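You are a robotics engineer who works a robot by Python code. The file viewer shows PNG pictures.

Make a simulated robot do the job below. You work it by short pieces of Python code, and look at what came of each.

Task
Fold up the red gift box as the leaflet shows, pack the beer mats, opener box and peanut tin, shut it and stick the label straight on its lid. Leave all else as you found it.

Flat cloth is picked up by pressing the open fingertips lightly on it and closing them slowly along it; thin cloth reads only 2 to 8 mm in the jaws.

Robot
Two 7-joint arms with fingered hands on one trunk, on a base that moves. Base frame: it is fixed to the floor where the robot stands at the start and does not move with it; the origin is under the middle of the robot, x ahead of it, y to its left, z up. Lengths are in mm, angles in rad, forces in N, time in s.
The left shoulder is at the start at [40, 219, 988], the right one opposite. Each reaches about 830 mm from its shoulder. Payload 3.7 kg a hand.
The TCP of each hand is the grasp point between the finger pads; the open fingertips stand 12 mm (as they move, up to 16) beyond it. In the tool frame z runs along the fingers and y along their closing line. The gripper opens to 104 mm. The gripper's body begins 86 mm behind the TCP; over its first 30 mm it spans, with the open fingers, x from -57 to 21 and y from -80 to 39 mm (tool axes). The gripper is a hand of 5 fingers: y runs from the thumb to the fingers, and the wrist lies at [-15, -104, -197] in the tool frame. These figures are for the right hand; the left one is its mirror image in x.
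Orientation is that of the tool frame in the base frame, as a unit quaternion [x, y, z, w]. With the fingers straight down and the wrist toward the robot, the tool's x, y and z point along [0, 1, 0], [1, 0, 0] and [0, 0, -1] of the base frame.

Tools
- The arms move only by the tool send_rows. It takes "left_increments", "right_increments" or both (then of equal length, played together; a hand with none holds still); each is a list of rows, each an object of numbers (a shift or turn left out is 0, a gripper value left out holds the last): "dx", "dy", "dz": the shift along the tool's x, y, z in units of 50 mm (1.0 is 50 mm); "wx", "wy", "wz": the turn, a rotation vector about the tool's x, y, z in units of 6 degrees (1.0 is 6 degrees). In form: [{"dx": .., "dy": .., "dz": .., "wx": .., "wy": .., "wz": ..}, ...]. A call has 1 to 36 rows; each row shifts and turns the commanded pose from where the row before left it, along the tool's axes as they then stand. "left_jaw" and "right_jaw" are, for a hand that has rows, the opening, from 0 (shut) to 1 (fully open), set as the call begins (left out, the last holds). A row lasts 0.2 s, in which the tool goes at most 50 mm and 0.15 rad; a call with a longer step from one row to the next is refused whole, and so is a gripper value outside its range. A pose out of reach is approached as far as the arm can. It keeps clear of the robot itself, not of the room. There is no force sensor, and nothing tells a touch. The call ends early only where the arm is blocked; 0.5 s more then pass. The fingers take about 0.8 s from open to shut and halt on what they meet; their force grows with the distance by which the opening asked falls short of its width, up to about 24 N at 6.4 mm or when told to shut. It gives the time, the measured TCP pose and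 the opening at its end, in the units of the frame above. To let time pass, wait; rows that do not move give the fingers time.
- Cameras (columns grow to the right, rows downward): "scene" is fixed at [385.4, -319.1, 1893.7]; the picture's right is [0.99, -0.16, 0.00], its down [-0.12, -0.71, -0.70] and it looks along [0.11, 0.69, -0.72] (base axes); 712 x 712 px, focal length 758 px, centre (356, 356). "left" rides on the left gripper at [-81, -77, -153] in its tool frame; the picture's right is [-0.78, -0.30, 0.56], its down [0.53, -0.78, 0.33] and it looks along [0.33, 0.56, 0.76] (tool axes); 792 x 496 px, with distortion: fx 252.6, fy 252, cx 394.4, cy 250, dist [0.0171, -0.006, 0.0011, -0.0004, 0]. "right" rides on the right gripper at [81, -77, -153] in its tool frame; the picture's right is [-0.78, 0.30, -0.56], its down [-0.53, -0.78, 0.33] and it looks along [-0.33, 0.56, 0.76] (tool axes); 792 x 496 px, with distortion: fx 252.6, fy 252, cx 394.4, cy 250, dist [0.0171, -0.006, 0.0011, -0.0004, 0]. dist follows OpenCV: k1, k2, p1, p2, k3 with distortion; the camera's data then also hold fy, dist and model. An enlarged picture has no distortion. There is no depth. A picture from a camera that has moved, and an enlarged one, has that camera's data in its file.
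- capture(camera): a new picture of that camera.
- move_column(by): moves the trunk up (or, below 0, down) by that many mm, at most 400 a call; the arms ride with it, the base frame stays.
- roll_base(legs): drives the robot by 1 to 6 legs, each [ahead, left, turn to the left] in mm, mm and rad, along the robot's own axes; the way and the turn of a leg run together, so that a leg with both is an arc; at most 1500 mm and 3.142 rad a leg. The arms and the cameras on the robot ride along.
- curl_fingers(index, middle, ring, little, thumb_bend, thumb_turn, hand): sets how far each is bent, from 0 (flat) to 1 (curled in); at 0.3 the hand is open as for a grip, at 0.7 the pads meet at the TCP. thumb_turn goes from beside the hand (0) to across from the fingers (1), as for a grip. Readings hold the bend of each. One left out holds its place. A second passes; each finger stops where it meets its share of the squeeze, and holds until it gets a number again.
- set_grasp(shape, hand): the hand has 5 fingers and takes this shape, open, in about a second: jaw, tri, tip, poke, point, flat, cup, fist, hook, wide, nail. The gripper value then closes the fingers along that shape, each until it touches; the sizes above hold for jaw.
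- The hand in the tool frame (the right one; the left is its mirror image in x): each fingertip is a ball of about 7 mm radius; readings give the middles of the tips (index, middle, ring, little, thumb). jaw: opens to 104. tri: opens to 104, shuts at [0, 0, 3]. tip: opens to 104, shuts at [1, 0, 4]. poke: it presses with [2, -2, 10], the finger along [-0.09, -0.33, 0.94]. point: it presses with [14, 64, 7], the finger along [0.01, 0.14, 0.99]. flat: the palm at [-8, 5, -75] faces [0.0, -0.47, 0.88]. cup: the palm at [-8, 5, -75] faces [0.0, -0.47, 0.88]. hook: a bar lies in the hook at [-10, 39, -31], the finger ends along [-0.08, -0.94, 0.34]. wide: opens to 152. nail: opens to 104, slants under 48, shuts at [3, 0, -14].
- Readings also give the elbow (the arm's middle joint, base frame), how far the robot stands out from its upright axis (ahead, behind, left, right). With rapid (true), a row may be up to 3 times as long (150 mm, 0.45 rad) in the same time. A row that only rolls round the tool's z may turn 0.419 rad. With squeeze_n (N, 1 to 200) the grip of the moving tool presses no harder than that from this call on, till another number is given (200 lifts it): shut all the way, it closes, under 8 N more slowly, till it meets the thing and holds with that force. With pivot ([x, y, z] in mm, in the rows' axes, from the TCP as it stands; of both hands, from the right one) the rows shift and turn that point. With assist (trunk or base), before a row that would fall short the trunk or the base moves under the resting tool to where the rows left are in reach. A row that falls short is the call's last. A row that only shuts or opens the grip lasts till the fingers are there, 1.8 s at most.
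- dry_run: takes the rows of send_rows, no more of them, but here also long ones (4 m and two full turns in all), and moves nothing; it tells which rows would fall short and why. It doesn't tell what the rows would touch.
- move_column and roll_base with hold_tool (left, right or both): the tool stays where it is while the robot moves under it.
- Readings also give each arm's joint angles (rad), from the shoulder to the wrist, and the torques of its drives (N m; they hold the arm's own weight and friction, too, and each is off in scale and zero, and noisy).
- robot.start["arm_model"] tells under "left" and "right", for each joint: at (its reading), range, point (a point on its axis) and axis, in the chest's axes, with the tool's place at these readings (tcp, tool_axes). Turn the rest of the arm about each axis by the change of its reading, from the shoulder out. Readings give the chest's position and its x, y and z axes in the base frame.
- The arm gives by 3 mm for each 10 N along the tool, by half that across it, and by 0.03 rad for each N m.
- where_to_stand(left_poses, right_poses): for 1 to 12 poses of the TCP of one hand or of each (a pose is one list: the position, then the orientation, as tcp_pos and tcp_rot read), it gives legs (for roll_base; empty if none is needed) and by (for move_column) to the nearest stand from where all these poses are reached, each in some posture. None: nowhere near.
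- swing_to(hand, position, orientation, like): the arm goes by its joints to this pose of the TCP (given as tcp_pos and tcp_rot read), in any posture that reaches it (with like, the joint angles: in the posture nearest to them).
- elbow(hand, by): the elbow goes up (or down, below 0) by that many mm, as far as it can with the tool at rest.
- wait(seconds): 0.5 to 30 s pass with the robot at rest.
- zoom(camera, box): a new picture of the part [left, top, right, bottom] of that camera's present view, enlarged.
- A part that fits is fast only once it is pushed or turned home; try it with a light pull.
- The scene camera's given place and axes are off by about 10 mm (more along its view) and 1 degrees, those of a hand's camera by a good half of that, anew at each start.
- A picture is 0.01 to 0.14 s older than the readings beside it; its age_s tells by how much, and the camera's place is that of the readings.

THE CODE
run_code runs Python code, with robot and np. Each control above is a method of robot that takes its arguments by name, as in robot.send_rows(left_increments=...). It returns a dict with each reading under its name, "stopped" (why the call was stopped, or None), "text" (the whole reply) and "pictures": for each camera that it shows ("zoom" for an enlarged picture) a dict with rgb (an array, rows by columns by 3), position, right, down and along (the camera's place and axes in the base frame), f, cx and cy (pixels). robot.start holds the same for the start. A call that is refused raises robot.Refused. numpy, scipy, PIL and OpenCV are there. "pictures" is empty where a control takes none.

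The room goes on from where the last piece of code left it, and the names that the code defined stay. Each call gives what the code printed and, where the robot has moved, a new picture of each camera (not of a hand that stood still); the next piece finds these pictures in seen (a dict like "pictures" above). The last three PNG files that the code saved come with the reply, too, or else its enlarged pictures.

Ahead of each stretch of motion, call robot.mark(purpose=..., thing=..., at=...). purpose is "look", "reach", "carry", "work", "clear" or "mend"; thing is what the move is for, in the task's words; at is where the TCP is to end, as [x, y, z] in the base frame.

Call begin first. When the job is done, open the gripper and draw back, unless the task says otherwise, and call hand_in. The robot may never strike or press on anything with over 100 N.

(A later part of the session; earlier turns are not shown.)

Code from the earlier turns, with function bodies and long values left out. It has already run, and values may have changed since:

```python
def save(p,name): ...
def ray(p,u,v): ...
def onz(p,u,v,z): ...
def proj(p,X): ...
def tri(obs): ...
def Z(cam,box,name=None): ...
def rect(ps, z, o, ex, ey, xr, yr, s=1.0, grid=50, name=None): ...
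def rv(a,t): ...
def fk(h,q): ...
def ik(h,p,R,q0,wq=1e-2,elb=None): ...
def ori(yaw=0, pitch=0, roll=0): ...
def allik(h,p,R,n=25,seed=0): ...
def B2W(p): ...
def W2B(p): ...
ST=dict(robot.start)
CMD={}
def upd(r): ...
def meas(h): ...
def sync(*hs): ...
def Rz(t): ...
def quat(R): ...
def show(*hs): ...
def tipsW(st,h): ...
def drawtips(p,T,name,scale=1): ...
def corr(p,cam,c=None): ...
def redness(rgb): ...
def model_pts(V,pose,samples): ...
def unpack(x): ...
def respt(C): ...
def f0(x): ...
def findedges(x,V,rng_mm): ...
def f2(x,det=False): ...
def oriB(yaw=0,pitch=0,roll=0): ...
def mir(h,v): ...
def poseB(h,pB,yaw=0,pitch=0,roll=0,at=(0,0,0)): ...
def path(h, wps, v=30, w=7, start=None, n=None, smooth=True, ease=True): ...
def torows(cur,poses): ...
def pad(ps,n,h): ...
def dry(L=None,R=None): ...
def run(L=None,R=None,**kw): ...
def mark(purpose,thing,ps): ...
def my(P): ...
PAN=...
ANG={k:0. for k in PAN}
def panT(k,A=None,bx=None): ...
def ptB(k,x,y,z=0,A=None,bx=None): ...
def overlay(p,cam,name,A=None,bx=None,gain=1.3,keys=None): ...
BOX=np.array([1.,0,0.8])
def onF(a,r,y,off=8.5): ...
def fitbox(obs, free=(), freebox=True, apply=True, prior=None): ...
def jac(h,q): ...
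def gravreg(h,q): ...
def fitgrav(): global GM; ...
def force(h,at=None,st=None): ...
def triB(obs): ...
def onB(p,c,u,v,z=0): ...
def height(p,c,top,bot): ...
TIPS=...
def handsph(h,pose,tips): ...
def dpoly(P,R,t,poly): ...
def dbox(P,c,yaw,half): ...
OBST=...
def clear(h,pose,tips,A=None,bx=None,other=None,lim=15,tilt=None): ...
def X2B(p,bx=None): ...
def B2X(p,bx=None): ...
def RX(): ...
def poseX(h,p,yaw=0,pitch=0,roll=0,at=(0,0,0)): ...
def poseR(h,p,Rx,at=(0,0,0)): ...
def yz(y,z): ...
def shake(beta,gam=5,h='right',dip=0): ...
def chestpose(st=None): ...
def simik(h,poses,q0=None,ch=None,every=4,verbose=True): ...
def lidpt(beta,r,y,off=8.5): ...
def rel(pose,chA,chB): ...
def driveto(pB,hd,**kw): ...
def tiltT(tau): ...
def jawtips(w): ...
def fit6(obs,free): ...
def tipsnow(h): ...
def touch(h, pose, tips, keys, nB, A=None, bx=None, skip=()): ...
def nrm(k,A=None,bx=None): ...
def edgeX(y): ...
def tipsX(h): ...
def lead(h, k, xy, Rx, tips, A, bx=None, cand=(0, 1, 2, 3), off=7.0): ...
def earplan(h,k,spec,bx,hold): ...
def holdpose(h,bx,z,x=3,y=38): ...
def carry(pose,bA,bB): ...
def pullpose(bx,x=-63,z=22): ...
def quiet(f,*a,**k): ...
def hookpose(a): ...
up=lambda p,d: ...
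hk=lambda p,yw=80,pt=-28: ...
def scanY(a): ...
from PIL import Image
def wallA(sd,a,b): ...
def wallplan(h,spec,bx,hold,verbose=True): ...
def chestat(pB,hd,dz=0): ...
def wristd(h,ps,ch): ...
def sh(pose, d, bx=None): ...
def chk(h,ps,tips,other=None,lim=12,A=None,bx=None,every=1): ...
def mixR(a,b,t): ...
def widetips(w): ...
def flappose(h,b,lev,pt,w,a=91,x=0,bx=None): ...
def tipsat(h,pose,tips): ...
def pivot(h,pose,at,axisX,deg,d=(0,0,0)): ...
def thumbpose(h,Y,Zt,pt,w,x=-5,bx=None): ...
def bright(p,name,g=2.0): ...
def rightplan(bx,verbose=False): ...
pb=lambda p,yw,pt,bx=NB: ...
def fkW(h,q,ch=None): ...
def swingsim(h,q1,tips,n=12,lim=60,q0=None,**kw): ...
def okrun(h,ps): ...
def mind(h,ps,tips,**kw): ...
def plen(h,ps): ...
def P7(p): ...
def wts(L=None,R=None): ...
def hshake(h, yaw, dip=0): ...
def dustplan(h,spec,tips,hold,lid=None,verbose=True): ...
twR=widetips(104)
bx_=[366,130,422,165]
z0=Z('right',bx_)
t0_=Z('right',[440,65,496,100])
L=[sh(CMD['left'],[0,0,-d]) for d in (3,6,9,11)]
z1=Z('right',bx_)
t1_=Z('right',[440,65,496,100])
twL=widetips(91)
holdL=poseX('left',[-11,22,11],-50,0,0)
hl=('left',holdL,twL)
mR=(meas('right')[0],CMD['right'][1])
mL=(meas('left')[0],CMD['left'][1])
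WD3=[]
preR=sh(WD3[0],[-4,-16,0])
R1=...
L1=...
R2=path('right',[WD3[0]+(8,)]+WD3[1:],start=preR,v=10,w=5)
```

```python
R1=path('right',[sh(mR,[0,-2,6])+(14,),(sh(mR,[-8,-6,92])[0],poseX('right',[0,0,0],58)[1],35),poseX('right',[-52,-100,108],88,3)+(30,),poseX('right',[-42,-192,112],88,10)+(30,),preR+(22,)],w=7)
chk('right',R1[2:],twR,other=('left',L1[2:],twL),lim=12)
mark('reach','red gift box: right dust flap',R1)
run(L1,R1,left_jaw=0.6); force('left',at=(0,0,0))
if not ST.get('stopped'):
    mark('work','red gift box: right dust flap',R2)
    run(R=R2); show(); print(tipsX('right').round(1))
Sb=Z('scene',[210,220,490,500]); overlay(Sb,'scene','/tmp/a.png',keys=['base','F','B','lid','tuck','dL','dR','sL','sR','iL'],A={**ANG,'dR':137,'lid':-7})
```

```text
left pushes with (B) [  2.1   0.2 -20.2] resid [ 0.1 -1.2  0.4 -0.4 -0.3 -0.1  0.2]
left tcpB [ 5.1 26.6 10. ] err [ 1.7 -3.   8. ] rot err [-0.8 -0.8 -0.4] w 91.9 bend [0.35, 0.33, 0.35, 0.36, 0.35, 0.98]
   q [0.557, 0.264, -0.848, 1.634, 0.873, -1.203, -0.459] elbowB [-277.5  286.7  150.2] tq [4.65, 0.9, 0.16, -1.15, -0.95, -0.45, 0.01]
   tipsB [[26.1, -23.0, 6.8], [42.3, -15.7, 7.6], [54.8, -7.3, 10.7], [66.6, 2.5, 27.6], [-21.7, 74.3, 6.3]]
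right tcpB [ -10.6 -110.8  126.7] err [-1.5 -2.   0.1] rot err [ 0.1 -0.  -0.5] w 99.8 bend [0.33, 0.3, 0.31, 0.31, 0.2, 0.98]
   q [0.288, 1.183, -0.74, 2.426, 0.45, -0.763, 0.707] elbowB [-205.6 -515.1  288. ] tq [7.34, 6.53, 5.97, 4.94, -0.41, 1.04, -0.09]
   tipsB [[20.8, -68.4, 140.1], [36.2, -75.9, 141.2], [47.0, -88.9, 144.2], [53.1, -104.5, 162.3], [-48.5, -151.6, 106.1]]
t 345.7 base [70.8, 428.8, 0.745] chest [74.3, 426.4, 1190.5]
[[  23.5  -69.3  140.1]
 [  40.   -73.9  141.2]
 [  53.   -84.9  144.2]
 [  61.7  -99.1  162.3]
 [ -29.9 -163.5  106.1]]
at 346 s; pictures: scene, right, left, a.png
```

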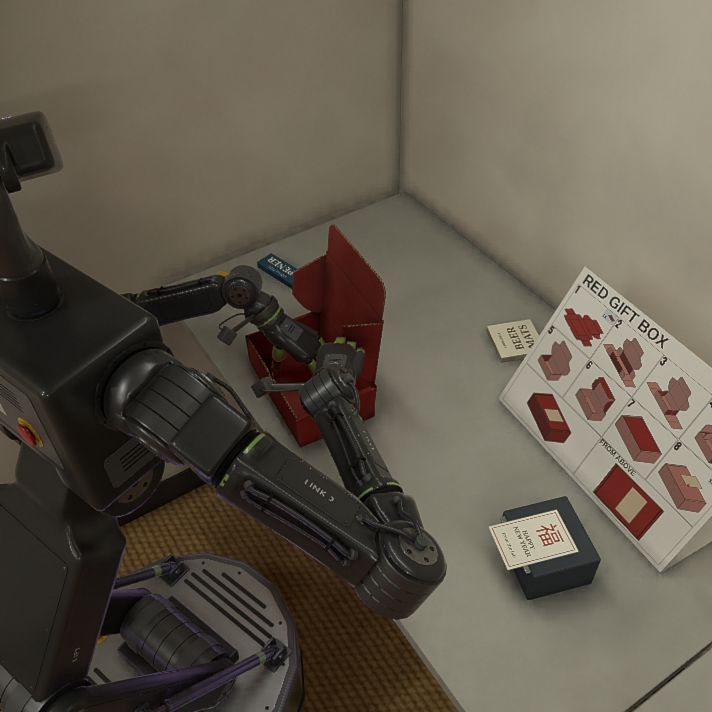

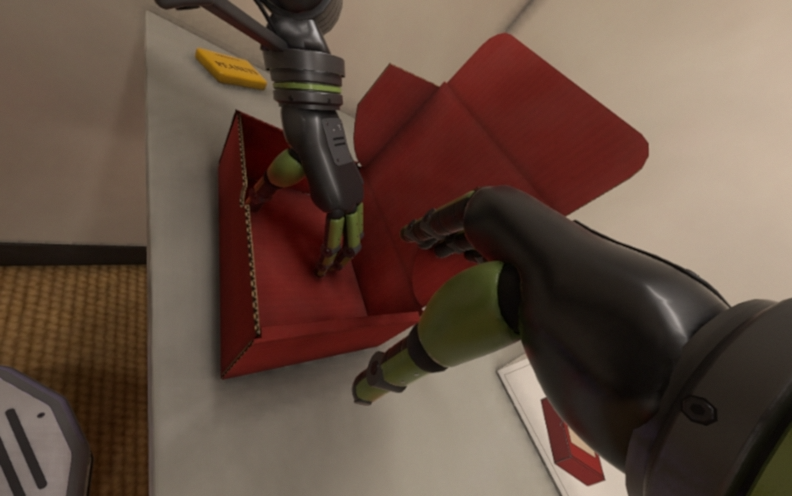

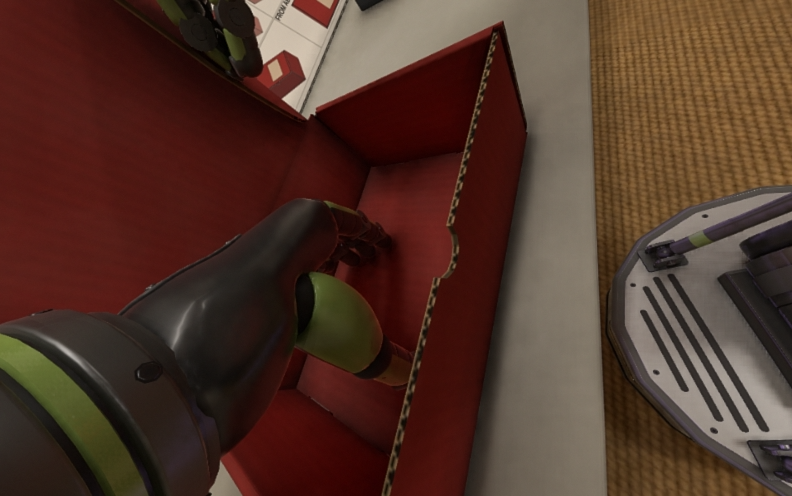

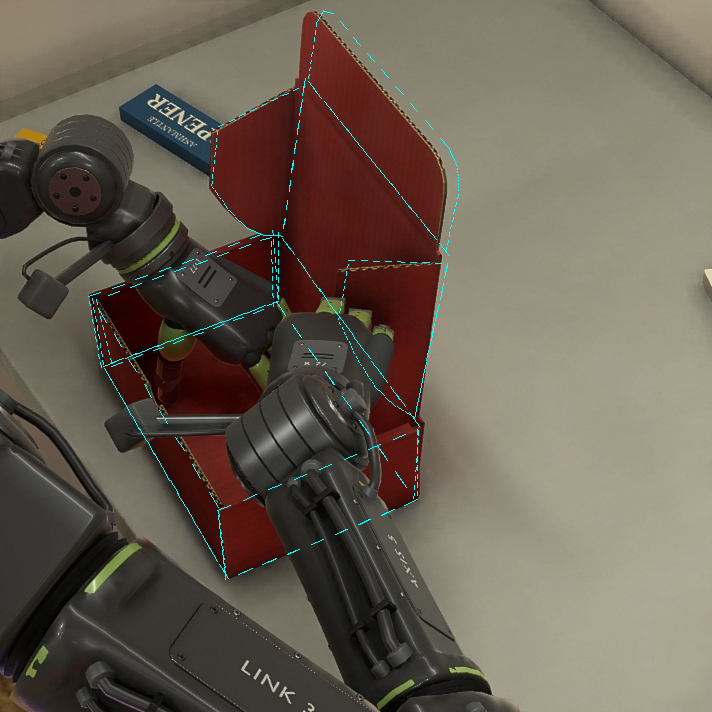

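```python
ANG.update({'dR':90,'lid':-4})
c=CMD['right']; mL=(meas('left')[0],CMD['left'][1])
st2=(-297,-12); ch2=chestat(st2,14.1) if False else None
x,y,h=ST['robot x, y, heading']; chA=chestpose(); dv=Rz(h)@np.array([122,0,0.]); ch2=(chA[0]+dv,chA[1]); print(W2B(np.r_[x,y,0]+dv))
hovO=poseB('left',[166,324,72],9,0,0); preO=(hovO[0]-dv,hovO[1])
outR=poseB('right',[15,-262,120],52,8,0)
R1=[sh(c,[1,3,0]),sh(c,[2.5,6,0]),sh(c,[2.5,6,0])]; R1+=path('right',[sh(c,[-4,-45,0])+(22,),outR+(35,)],start=R1[-1],w=6)
L1=[CMD['left']]*5+path('left',[sh(mL,[0,1,5])+(14,),sh(mL,[-14,6,92])+(35,),poseX('left',[-64,100,108],-45)+(35,),poseX('left',[-62,205,95],-15)+(40,),preO+(40,)],w=7)
print(len(R1),len(L1)); chk('left',L1[6:],twL,lim=16,other=('right',R1[6:],twR)); chk('right',R1[5:],twR,lim=16); print(wristd('right',R1,chA).round(),wristd('left',L1,chA).round())
dry(L1,R1); simik('left',L1,every=4)
hovM=poseB('right',[410,-156,68],-26,0,0); st=(outR[0]+dv,outR[1])
R2=path('right',[poseB('right',[250,-205,110],25,4,0),poseB('right',[345,-165,90],-12,0,0),hovM],start=st,v=40,w=7); chk('right',R2,widetips(118),lim=45)
q=simik('right',R1,verbose=False); simik('right',R2+[sh(hovM,[0,0,-55])],q0=q,ch=ch2,every=3); print(wristd('right',[hovM,sh(hovM,[0,0,-55])],ch2))
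```

```text
[-300.   -12.4 -782.1]
10 22
   left 0 base/tip1:14 B/f3:13
   left 5 dL/f3:13
   left 6 pL/tip1:16 iL/tip1:16
   left 7 sL/tip0:14 pL/tip0:14 iL/tip0:16
   right 0 dR/tip0:-6
   right 1 dR/tip0:15
[255. 257. 257. 252. 245. 246. 255. 274. 302. 319.] [449. 449. 449. 449. 449. 448. 439. 419. 403. 388. 370. 362. 357. 357. 358. 361. 365. 372. 381. 393. 407. 415.]
left 22 every row is in reach
left fingertips at the last pose, as now bent (base frame): [[366.0, 973.0, 849.0], [356.0, 989.0, 850.0], [346.0, 1000.0, 853.0], [335.0, 1010.0, 868.0], [277.0, 913.0, 849.0]]
right 10 every row is in reach
right fingertips at the last pose, as now bent (base frame): [[559.0, 497.0, 906.0], [577.0, 499.0, 906.0], [593.0, 496.0, 910.0], [608.0, 488.0, 929.0], [547.0, 385.0, 892.0]]
   0 [0.55, 0.27, -0.85, 1.62, 0.87, -1.2, -0.46] e0.0 elb [-279.  285.  153.] wr [-35. 128. 199.]
   4 [0.55, 0.27, -0.85, 1.62, 0.87, -1.2, -0.46] e0.0 elb [-279.  285.  153.] wr [-35. 128. 199.]
   8 [0.66, 0.29, -0.79, 1.84, 0.94, -1.43, -0.29] e0.0 elb [-254.  299.  176.] wr [-45. 132. 297.]
   12 [0.52, 0.57, -0.59, 2.03, 0.99, -1.41, -0.21] e0.0 elb [-323.  368.  182.] wr [-93. 233. 304.]
   16 [0.42, 0.63, -0.45, 2.0, 0.78, -1.36, 0.07] e0.0 elb [-355.  380.  179.] wr [-102.  280.  290.]
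   20 [0.46, 0.54, -0.42, 1.82, 0.48, -1.37, 0.36] e0.0 elb [-333.  359.  170.] wr [-66. 293. 272.]
   21 [0.47, 0.52, -0.42, 1.78, 0.44, -1.38, 0.4] e0.0 elb [-327.  354.  169.] wr [-58. 293. 269.]
   right 3 tuck/cam:41 leaflet/tip3:44
   right 4 tuck/cam:34 leaflet/tip3:30
   right 5 tuck/cam:43 leaflet/tip3:25
   right 6 leaflet/f3:21
   right 7 leaflet/f3:21
   right 8 leaflet/f3:22
   right 9 leaflet/f3:25
   right 10 leaflet/palm:31
   right 11 leaflet/palm:40
   0 [-0.2, 1.72, -0.31, 2.17, 1.34, -0.29, 0.07] e0.0 elb [-103. -520.  444.] wr [  76. -336.  301.]
   3 [0.31, 1.13, -0.42, 2.0, 0.92, -0.98, 0.36] e0.0 elb [ -77. -481.  277.] wr [ 138. -282.  300.]
   6 [0.53, 0.85, -0.52, 1.84, 0.6, -1.27, 0.64] e0.0 elb [ -29. -417.  230.] wr [ 181. -223.  296.]
   9 [0.69, 0.62, -0.59, 1.59, 0.36, -1.45, 0.87] e0.0 elb [  14. -347.  215.] wr [ 231. -164.  289.]
   12 [0.89, 0.39, -0.64, 1.09, 0.18, -1.38, 1.03] e0.0 elb [  57. -269.  234.] wr [ 310. -124.  265.]
   13 [0.85, 0.35, -0.67, 0.96, 0.14, -1.24, 1.07] e0.0 elb [  49. -259.  221.] wr [ 310. -124.  210.]
[543.9 561. ]
at 346 s; pictures: scene
```

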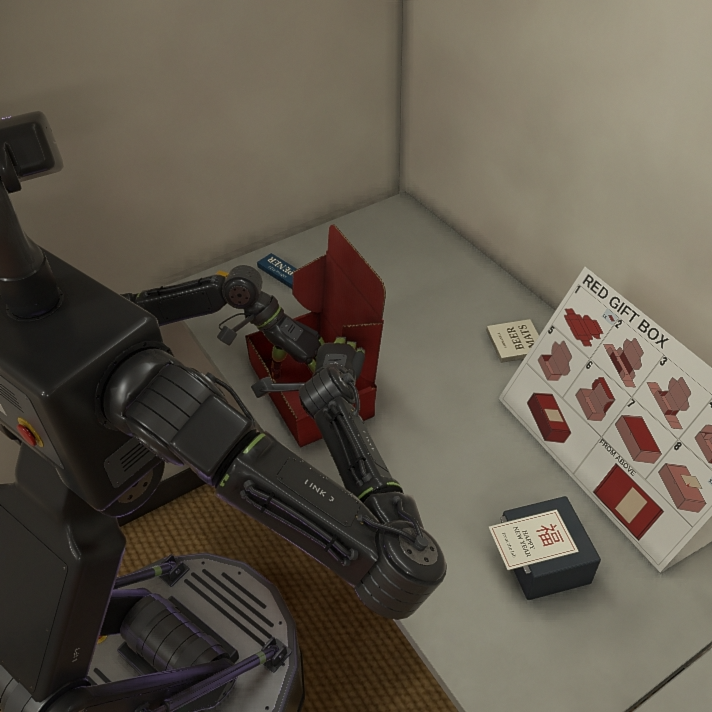

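```python
outR=poseB('right',[55,-218,115],45,6,0)
R1=[sh(c,[1,3,0]),sh(c,[2.5,6,0]),sh(c,[2.5,6,0])]; R1+=path('right',[sh(c,[2,-48,-2])+(20,),sh(c,[22,-85,-6])+(25,),outR+(25,)],start=R1[-1],w=6)
chk('right',R1[5:],twR,lim=14); simik('right',R1,every=3); ok,t=okrun('right',R1); print(t[:50])
if ok:
    robot.mark(purpose='work',thing='red gift box: right dust flap',at=[round(float(a),1) for a in R1[2][0]])
    run(R=R1[:3])
    mark('reach','beer mats and opener box',R1)
    run(L1[2:],R1[3:],left_jaw=None if False else 0.6)
    show()
    Sb=Z('scene',[210,220,490,500]); overlay(Sb,'scene','/tmp/a.png',keys=['base','F','B','lid','tuck','dL','dR','sL','sR','iL'])
```

```text
right 0 dR/f0:-10
   right 1 dR/tip0:11
   0 [0.32, 1.15, -0.75, 2.42, 0.46, -0.79, 0.68] e0.0 elb [-198. -513.  278.] wr [-104. -235.  282.]
   3 [0.3, 1.19, -0.74, 2.43, 0.46, -0.77, 0.7] e0.0 elb [-202. -518.  286.] wr [-107. -241.  282.]
   6 [0.13, 1.51, -0.7, 2.41, 0.34, -0.43, 0.91] e0.0 elb [-228. -553.  378.] wr [-109. -304.  279.]
   9 [0.33, 1.45, -0.69, 2.21, 1.02, -0.59, 0.32] e0.0 elb [-217. -547.  364.] wr [ -42. -322.  296.]
   10 [0.4, 1.38, -0.69, 2.15, 1.09, -0.7, 0.25] e0.0 elb [-207. -540.  346.] wr [ -22. -317.  300.]
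every row is in reach
right fingertips at the last
left tcpB [ 48.3 295.6  70.2] err [ 0.6  1.4 -1.8] rot err [-0.2 -0.1  0.1] w 89.5 bend [0.35, 0.35, 0.35, 0.36, 0.36, 0.98]
   q [0.473, 0.529, -0.443, 1.792, 0.44, -1.372, 0.424] elbowB [-329.3  362.8  171.3] tq [11.05, 3.67, 5.29, 4.93, -0.15, 0.73, 0.13]
   tipsB [[102.0, 298.1, 66.1], [98.8, 314.2, 65.6], [97.3, 330.5, 69.7], [92.4, 345.2, 86.6], [-3.7, 287.4, 67.3]]
right tcpB [  57.2 -217.6  113.6] err [ 2.2  0.4 -1.4] rot err [-0.2  0.1 -0.1] w 99.3 bend [0.32, 0.3, 0.3, 0.31, 0.2, 0.98]
   q [0.267, 1.354, -0.548, 2.147, 1.091, -0.719, 0.22] elbowB [-214.9 -538.7  338.8] tq [7.99, 10.29, 6.26, 2.61, -0.1, 0.91, -0.1]
   tipsB [[92.1, -174.8, 114.7], [107.3, -184.1, 116.4], [118.3, -195.2, 119.5], [125.7, -209.3, 138.3], [15.5, -259.0, 105.3]]
t 352.0 base [70.8, 428.9, 0.745] chest [75.1, 429.3, 1191.2]
at 352 s; pictures: scene, right, left, a.png
```

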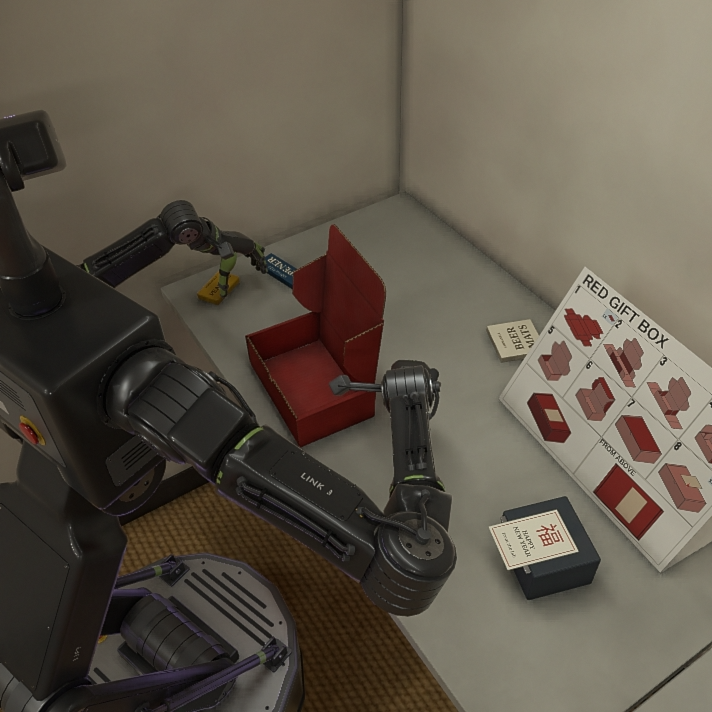

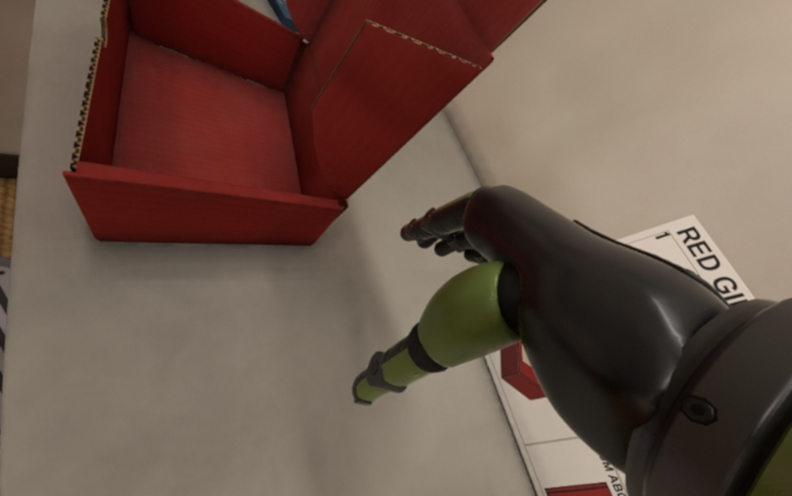

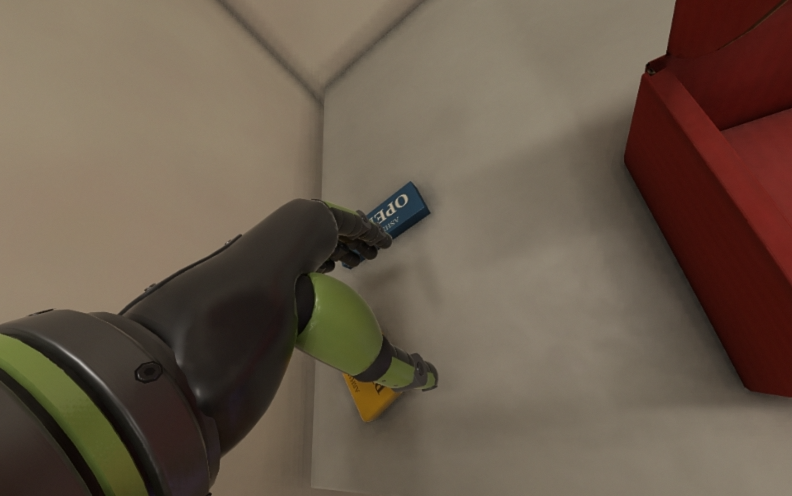

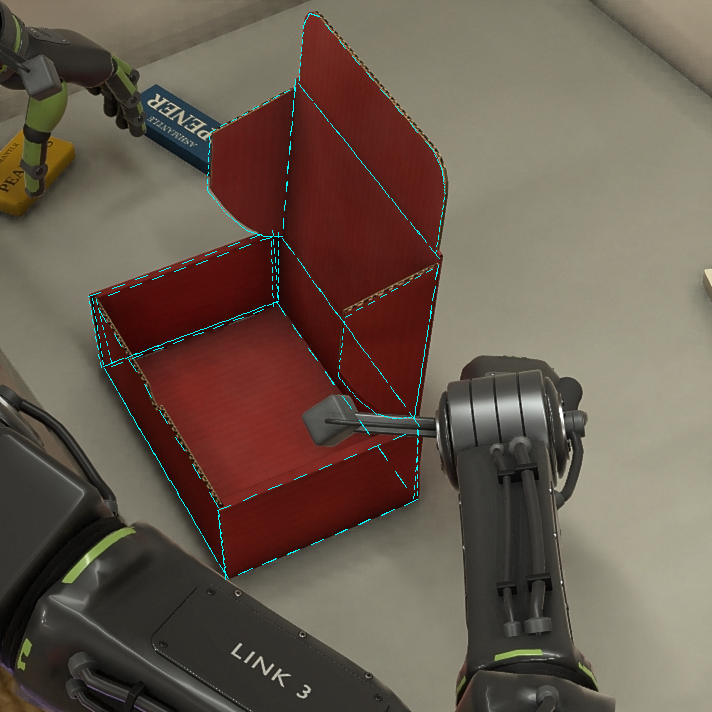

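```python
ANG['dR']=91
Lc=seen['left']; print(onB(Lc,'left',324,100),onB(Lc,'left',318,300),onB(Lc,'left',312,487))
Zm=Z('scene',[475,305,555,375],'/tmp/a.png'); Zo=Z('left',[330,165,450,285],'/tmp/b.png'); Zl=Z('scene',[480,250,600,430],'/tmp/c.png')
```

```text
[560.8 418.1   0. ] [118.2 452.5   0. ] [-69.3 466.1   0. ]
at 352 s; pictures: a.png, b.png, c.png
```

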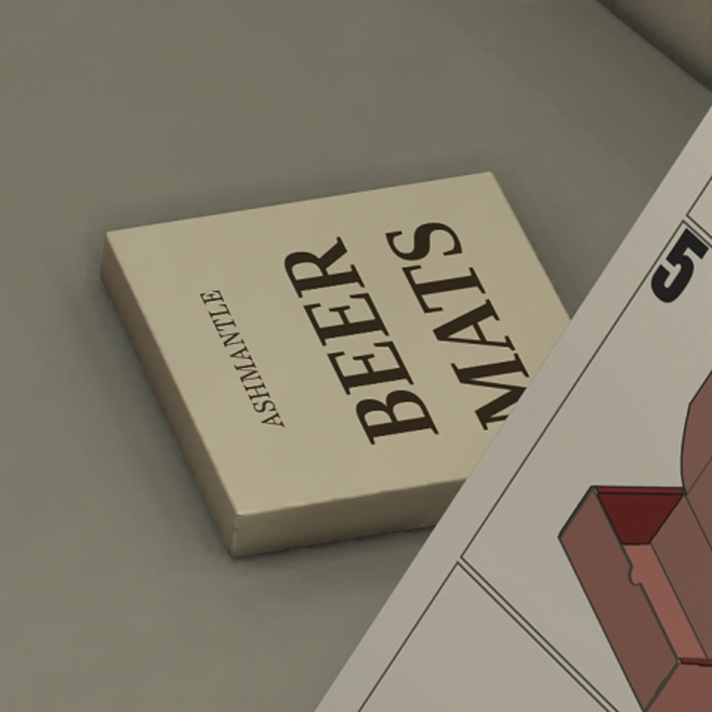

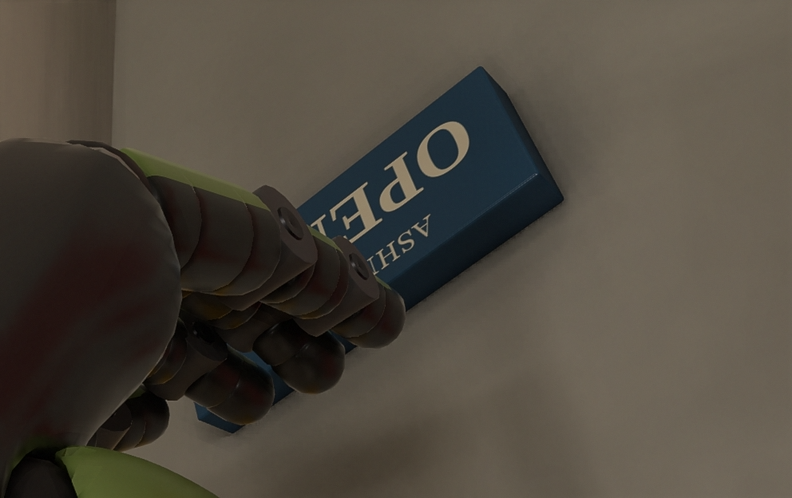

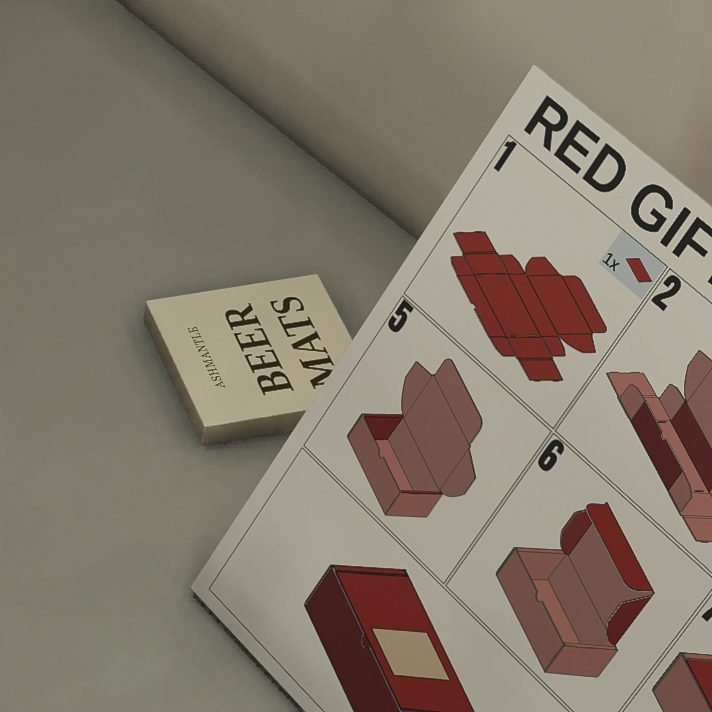

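```python
hM=height(Zm,'scene',(236,516),(233,558)) if False else None
for z in (14,17,20):
    a,b,c_=[onB(Zm,'scene',*uv,z) for uv in((107,233),(492,172),(237,515))]; print(z,a,b,c_,np.linalg.norm(a-b).round(1),np.linalg.norm(a-c_).round(1),np.degrees(np.arctan2(*(b-a)[1::-1])).round(1),(b+c_)/2)
print(onB(Zm,'scene',233,558,0),onB(Zm,'scene',101,274,0))
print('opener',onB(Zo,'left',482,66,15),onB(Zo,'left',540,172,15),onB(Zo,'left',564,201,0),onB(Zo,'left',233,433,0))
robot.mark(purpose='reach',thing='opener box and beer mats',at=[round(float(a),1) for a in hovO[0]])
x,y,h=ST['robot x, y, heading']; driveto(W2B(np.r_[x,y,0]+dv)[:2],h); show()
```

```text
14 [392.6 -91.9  14. ] [ 477.2 -133.4   14. ] [ 350.6 -175.5   14. ] 94.2 93.6 -26.1 [ 413.9 -154.5   14. ]
17 [390.1 -94.   17. ] [ 474.5 -135.3   17. ] [ 348.2 -177.4   17. ] 94.0 93.4 -26.1 [ 411.3 -156.4   17. ]
20 [387.6 -96.   20. ] [ 471.8 -137.3   20. ] [ 345.8 -179.2   20. ] 93.7 93.1 -26.1 [ 408.8 -158.3   20. ]
[ 351.2 -175.9    0. ] [393.2 -91.3   0. ]
opener [201.9 276.4  15. ] [158.1 269.3  15. ] [157.5 269.9   0. ] [138.6 391.8   0. ]
base at B [-298.5  -13.7] 13.91558620030694
left tcpB [164.1 323.3  69.9] err [-4.6  2.6 -2.1] rot err [-0.3 -0.   0.1] w 89.5 bend [0.35, 0.35, 0.35, 0.36, 0.36, 0.98]
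   q [0.473, 0.527, -0.443, 1.794, 0.44, -1.372, 0.424] elbowB [-212.6  386.8  169.9] tq [11.11, 3.91, 5.36, 4.95, -0.27, 0.69, 0.13]
   tipsB [[217.8, 325.6, 65.7], [214.7, 341.7, 65.2], [213.2, 358.0, 69.3], [208.4, 372.7, 86.1], [112.0, 315.2, 67.1]]
right tcpB [ 174.1 -188.6  114.9] err [ 0.2  2.9 -0.1] rot err [-0.   0.1  0.1] w 99.3 bend [0.32, 0.3, 0.3, 0.31, 0.2, 0.98]
   q [0.267, 1.354, -0.548, 2.147, 1.091, -0.717, 0.22] elbowB [ -95.7 -509.3  338.7] tq [7.54, 10.81, 6.55, 2.76, -0.2, 0.99, -0.08]
   tipsB [[209.6, -145.3, 117.1], [224.2, -155.2, 117.8], [235.2, -166.2, 120.8], [242.7, -180.4, 139.6], [132.4, -230.0, 106.5]]
t 353.9 base [162.4, 511.0, 0.741] chest [165.5, 510.8, 1192.4]
at 354 s; pictures: scene, right, left
```

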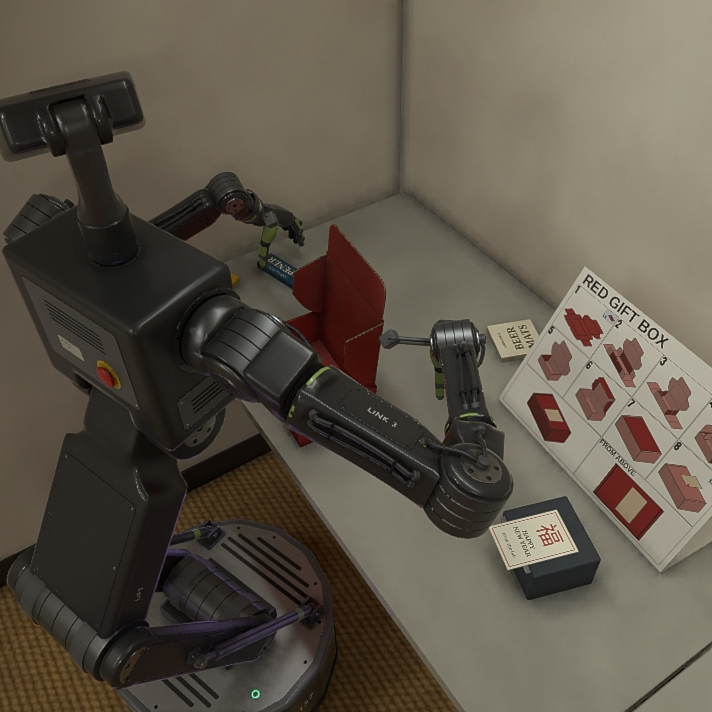

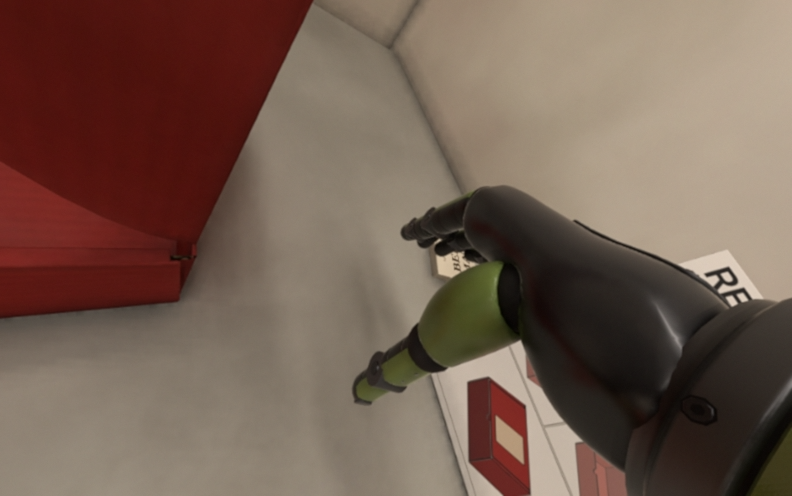

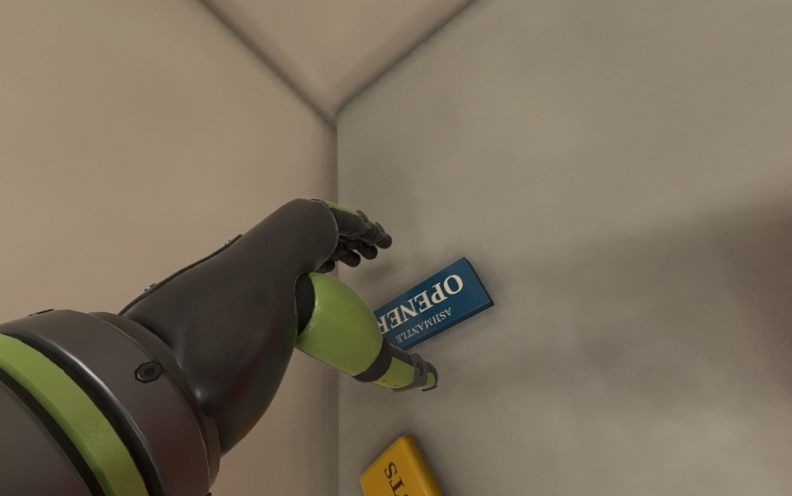

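```python
import inspect
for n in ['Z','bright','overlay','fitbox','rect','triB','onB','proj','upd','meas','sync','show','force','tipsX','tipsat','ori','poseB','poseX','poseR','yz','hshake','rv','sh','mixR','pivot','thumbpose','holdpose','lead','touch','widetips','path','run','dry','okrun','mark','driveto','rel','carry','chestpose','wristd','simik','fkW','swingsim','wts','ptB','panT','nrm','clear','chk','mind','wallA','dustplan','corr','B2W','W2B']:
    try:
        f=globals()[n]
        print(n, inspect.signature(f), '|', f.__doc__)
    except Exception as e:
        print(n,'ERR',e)
print(PAN); print(ANG); print(BOX); print(OBST)
print(TIPS.keys() if isinstance(TIPS,dict) else TIPS)
show()
```

```text
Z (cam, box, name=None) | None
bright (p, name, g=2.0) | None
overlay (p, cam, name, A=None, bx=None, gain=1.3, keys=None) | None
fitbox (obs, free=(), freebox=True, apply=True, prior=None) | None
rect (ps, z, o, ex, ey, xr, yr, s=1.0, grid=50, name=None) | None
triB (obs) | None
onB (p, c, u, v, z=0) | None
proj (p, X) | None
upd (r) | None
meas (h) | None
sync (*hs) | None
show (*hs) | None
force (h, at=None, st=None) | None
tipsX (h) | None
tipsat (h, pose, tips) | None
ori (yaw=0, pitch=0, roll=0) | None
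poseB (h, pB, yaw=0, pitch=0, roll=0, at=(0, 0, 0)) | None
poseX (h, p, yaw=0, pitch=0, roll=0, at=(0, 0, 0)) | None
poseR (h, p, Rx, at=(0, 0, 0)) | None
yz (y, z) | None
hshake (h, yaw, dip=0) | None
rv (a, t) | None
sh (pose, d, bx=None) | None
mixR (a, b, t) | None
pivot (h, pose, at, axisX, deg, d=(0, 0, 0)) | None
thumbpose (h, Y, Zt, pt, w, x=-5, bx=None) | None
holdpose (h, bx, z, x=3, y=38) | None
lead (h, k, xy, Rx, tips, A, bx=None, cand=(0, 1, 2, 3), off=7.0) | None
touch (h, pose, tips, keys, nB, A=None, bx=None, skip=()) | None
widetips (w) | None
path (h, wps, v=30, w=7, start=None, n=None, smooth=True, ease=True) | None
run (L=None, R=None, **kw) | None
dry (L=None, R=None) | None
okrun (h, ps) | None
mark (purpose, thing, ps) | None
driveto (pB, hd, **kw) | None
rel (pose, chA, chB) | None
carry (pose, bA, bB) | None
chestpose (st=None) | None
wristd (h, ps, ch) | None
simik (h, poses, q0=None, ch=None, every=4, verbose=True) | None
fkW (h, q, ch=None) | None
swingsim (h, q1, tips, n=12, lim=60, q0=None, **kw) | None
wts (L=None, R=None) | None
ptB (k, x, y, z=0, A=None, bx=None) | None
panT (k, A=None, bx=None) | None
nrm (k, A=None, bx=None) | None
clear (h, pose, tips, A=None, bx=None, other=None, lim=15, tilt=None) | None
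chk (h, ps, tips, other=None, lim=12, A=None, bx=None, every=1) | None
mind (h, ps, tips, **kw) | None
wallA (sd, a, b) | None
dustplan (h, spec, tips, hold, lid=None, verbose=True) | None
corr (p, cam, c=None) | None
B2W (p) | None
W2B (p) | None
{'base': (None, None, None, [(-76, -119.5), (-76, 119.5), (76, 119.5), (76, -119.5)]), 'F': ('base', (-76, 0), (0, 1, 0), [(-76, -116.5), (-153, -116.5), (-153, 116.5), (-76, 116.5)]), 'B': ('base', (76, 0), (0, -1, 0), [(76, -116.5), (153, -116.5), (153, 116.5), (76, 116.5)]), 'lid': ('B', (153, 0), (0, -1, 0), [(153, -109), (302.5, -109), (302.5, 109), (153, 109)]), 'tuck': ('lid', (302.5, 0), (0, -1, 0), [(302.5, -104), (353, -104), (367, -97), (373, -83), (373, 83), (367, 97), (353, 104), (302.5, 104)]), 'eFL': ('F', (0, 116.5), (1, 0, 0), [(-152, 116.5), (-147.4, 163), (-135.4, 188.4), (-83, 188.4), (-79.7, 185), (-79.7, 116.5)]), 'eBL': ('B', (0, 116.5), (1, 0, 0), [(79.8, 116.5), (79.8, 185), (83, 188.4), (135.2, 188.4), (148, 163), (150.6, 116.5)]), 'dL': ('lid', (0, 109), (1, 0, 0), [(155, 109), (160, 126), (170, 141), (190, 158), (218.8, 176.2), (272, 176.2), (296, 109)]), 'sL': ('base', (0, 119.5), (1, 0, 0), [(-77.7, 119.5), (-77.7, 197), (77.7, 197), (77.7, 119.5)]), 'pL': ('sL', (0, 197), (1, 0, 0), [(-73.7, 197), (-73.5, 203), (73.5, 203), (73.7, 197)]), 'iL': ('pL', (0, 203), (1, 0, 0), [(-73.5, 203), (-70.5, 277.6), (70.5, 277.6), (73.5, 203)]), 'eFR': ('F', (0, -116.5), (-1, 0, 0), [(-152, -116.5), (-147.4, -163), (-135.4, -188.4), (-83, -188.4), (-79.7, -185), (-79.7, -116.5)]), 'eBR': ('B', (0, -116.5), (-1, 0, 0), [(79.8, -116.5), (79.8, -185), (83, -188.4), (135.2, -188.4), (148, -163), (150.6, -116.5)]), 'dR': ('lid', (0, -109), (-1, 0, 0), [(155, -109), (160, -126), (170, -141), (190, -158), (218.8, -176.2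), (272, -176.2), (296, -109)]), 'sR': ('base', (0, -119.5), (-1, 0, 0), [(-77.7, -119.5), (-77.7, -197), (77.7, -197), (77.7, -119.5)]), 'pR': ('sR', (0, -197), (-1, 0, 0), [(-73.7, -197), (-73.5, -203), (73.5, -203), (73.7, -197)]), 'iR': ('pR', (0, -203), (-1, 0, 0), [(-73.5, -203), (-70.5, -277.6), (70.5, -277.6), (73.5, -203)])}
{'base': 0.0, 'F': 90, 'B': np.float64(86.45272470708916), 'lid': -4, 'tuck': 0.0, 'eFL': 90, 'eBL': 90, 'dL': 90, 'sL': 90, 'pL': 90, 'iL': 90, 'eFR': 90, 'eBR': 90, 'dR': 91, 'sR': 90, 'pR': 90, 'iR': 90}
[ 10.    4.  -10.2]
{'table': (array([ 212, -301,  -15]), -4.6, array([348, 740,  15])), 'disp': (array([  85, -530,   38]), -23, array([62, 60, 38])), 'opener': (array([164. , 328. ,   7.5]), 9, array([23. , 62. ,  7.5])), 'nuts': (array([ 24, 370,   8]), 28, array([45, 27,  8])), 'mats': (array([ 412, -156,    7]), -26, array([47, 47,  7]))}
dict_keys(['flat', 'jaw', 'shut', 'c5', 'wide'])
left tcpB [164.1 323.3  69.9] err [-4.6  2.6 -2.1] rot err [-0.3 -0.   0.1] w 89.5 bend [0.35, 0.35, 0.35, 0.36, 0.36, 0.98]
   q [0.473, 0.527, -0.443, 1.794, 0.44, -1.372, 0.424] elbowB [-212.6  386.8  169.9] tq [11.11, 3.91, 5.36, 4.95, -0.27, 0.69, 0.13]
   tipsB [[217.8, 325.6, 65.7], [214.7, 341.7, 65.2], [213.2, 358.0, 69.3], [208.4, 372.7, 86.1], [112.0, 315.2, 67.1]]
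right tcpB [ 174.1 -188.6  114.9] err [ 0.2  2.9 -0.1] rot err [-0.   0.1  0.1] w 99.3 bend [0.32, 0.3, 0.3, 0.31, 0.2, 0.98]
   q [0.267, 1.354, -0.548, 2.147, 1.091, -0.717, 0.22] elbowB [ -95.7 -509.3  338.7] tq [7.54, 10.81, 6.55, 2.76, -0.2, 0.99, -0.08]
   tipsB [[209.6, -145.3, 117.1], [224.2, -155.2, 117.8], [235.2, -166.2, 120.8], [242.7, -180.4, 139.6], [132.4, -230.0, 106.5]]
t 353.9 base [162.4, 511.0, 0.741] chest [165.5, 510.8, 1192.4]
at 354 s; pictures: none, as the robot has not moved
```

```python
cs=robot.capture(camera='scene')['pictures']['scene']
cl=robot.capture(camera='left')['pictures']['left']
cr=robot.capture(camera='right')['pictures']['right']
bright(cs,'s.png',1.0); bright(cl,'l.png',1.3); bright(cr,'r.png',1.3)
```

```text
at 354 s; pictures: s.png, l.png, r.png
```

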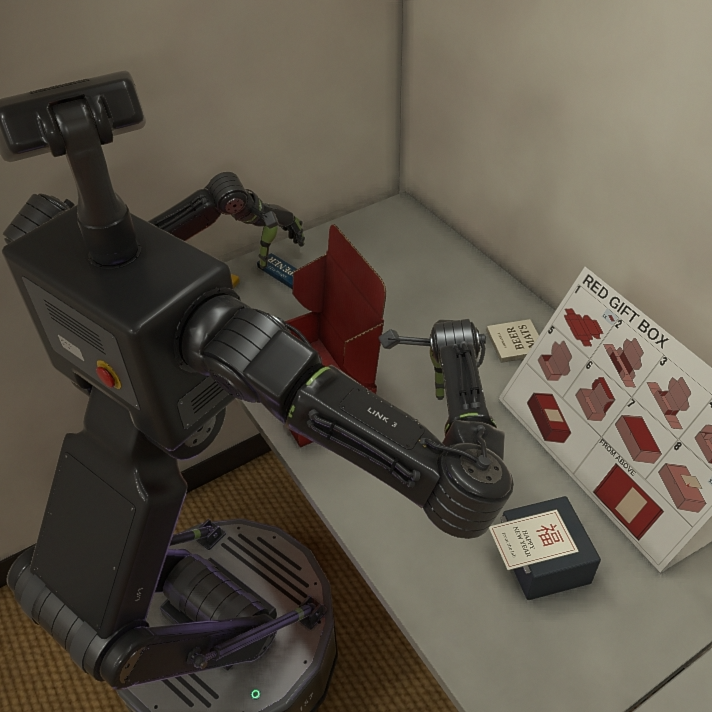

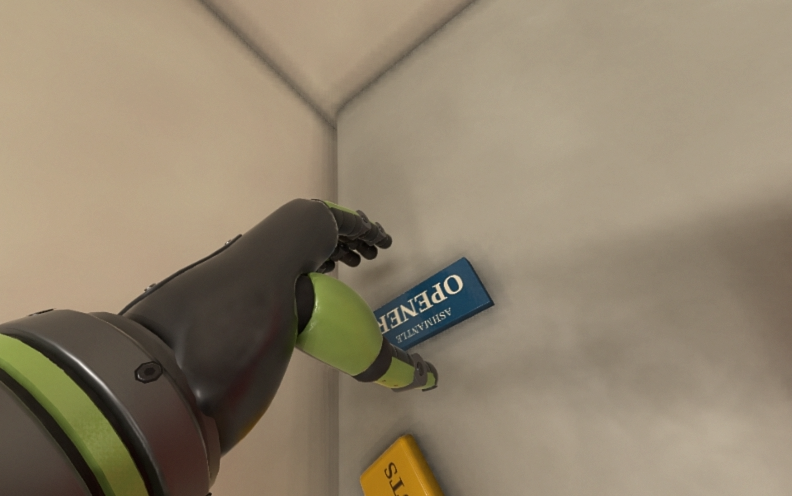

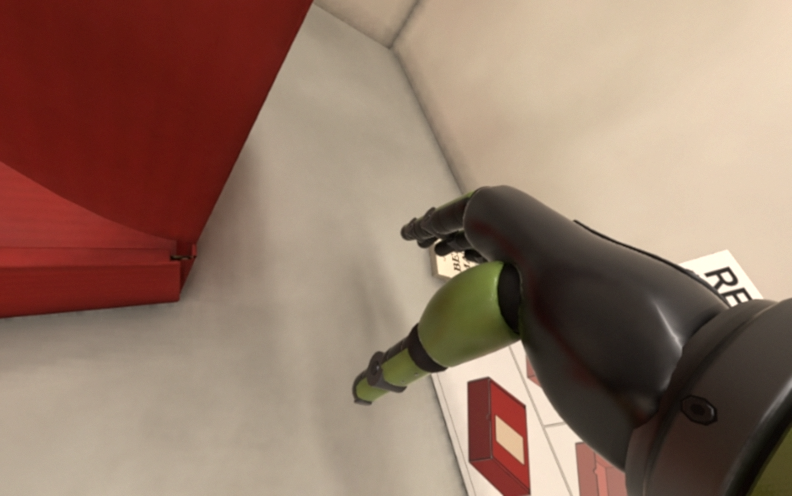

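```python
z1=Z('scene',[490,255,712,477],'z1.png')
z2=Z('scene',[580,430,712,562],'z2.png')
z3=Z('left',[340,220,540,420],'z3.png')
```

```text
at 354 s; pictures: z1.png, z2.png, z3.png
```

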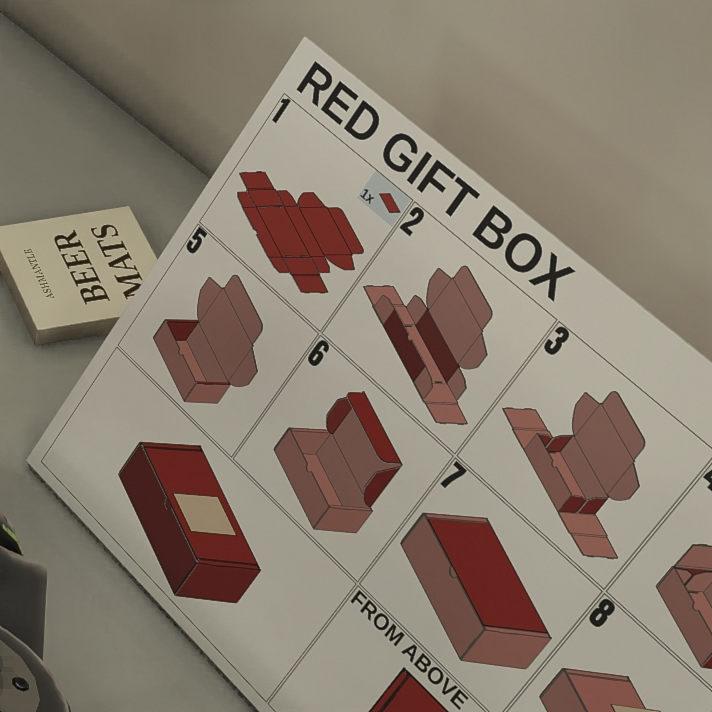

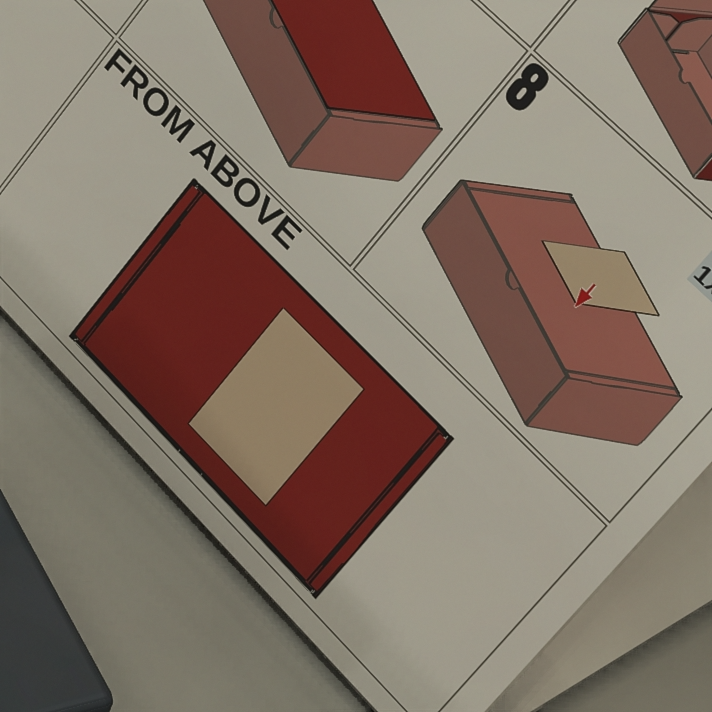

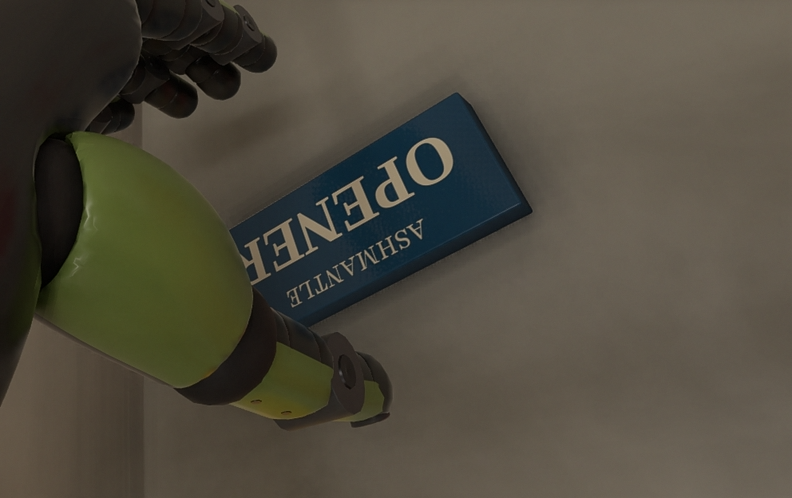

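```python
import cv2
from PIL import Image
src=np.float32([(195,179),(454,438),(316,598),(69,336)])
dst=np.float32([(-120.5,78),(120.5,78),(120.5,-78),(-120.5,-78)])
H=cv2.getPerspectiveTransform(src,dst)
lab=np.float32([(283,309),(363,389),(267,504),(189,424)])
q=cv2.perspectiveTransform(lab[None],H)[0]
print(q.round(1), q.mean(0))
S=np.array([[3,0,450],[0,-3,330],[0,0,1.]])
im=cv2.warpPerspective(z2['rgb'],S@H,(900,660),flags=cv2.INTER_CUBIC)
Image.fromarray(np.clip(im*1.6,0,255).astype(np.uint8)).save('above.png')
for (u,v,z) in [(457,93,15),(524,201,15),(533,211,0),(231,230,15),(310,326,0)]:
    print((u,v,z), onB(z3,'left',u,v,z).round(1))
```

```text
[[-17.8  55.7]
 [ 56.2  56.1]
 [ 56.9 -55.9]
 [-17.3 -57. ]] [19.5 -0.3]
(457, 93, 15) [202.  276.3  15. ]
(524, 201, 15) [158.4 268.2  15. ]
(533, 211, 0) [158.2 269.2   0. ]
(231, 230, 15) [185.5 382.3  15. ]
(310, 326, 0) [143.5 362.5   0. ]
at 354 s; pictures: above.png
```

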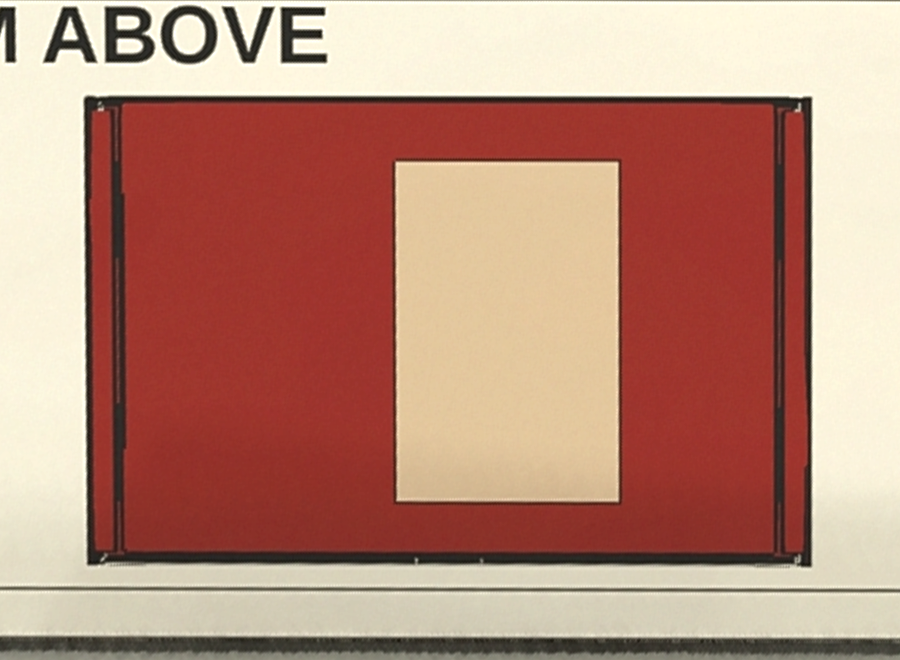

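```python
for w in (40,45,60,73,90,94,105,118): print(w, np.round(widetips(w),1).tolist())
sync('left','right')
oc=np.array([170.7,333.3]); oy=np.array([-0.155,0.988])
gL=poseB('left',[*(oc-4*oy),14.0],yaw=8.9)
wR=[poseB('right',[250,-188,110],yaw=35),poseB('right',[345,-165,90],yaw=-12),poseB('right',[412,-156,68],yaw=-26)]
pR=path('right',wR,v=32,w=7)
pL=path('left',[poseB('left',[*(oc-4*oy),45],yaw=8.9),gL],v=12,n=len(pR))
print(len(pR),len(pL))
print(okrun('right',pR)); print(okrun('left',pL))
print(mind('right',pR,widetips(118)))
chk('right',pR,widetips(118),lim=25)
```

```text
40 [[6.0, 27.2, 3.5], [-11.0, 27.5, 4.3], [-27.5, 28.5, 0.3], [-43.5, 28.5, -14.8], [0.0, -28.0, 2.3]]
45 [[6.0, 29.7, 3.5], [-11.0, 30.0, 4.3], [-27.5, 31.0, 0.3], [-43.5, 30.8, -15.1], [0.0, -30.5, 2.3]]
60 [[6.0, 37.2, 3.5], [-11.0, 37.5, 4.3], [-27.5, 38.5, 0.3], [-43.5, 37.6, -16.1], [0.0, -38.0, 2.3]]
73 [[6.0, 43.7, 3.5], [-11.0, 44.0, 4.3], [-27.5, 45.0, 0.3], [-43.5, 43.4, -17.0], [0.0, -44.5, 2.3]]
90 [[6.0, 52.2, 3.5], [-11.0, 52.5, 4.3], [-27.5, 53.5, 0.3], [-43.5, 51.1, -18.1], [0.0, -53.0, 2.3]]
94 [[6.0, 54.2, 3.5], [-11.0, 54.5, 4.3], [-27.5, 55.5, 0.3], [-43.5, 52.9, -18.4], [0.0, -55.0, 2.3]]
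105 [[6.0, 59.7, 2.7], [-11.0, 60.0, 3.5], [-27.5, 61.0, -0.5], [-43.5, 57.9, -19.8], [0.0, -60.5, 1.6]]
118 [[6.0, 66.2, -0.6], [-11.0, 66.5, 0.2], [-27.5, 67.5, -3.8], [-43.5, 63.6, -23.1], [0.0, -67.0, -1.4]]
13 13
(True, 'every row is in reach\nright fingertips at the last pose, as now bent (base frame): [[908.0, 732.0, 847.0], [912.0, 715.0, 847.0], [913.0, 699.0, 851.0], [911.0, 683.0, 870.0], [794.0, 721.0, 849.0]]')
(True, 'every row is in reach\nleft fingertips at the last pose, as now bent (base frame): [[458.0, 1064.0, 793.0], [448.0, 1078.0, 793.0], [439.0, 1091.0, 797.0], [427.0, 1101.0, 813.0], [370.0, 1004.0, 794.0]]')
25.0
at 354 s; pictures: scene
```

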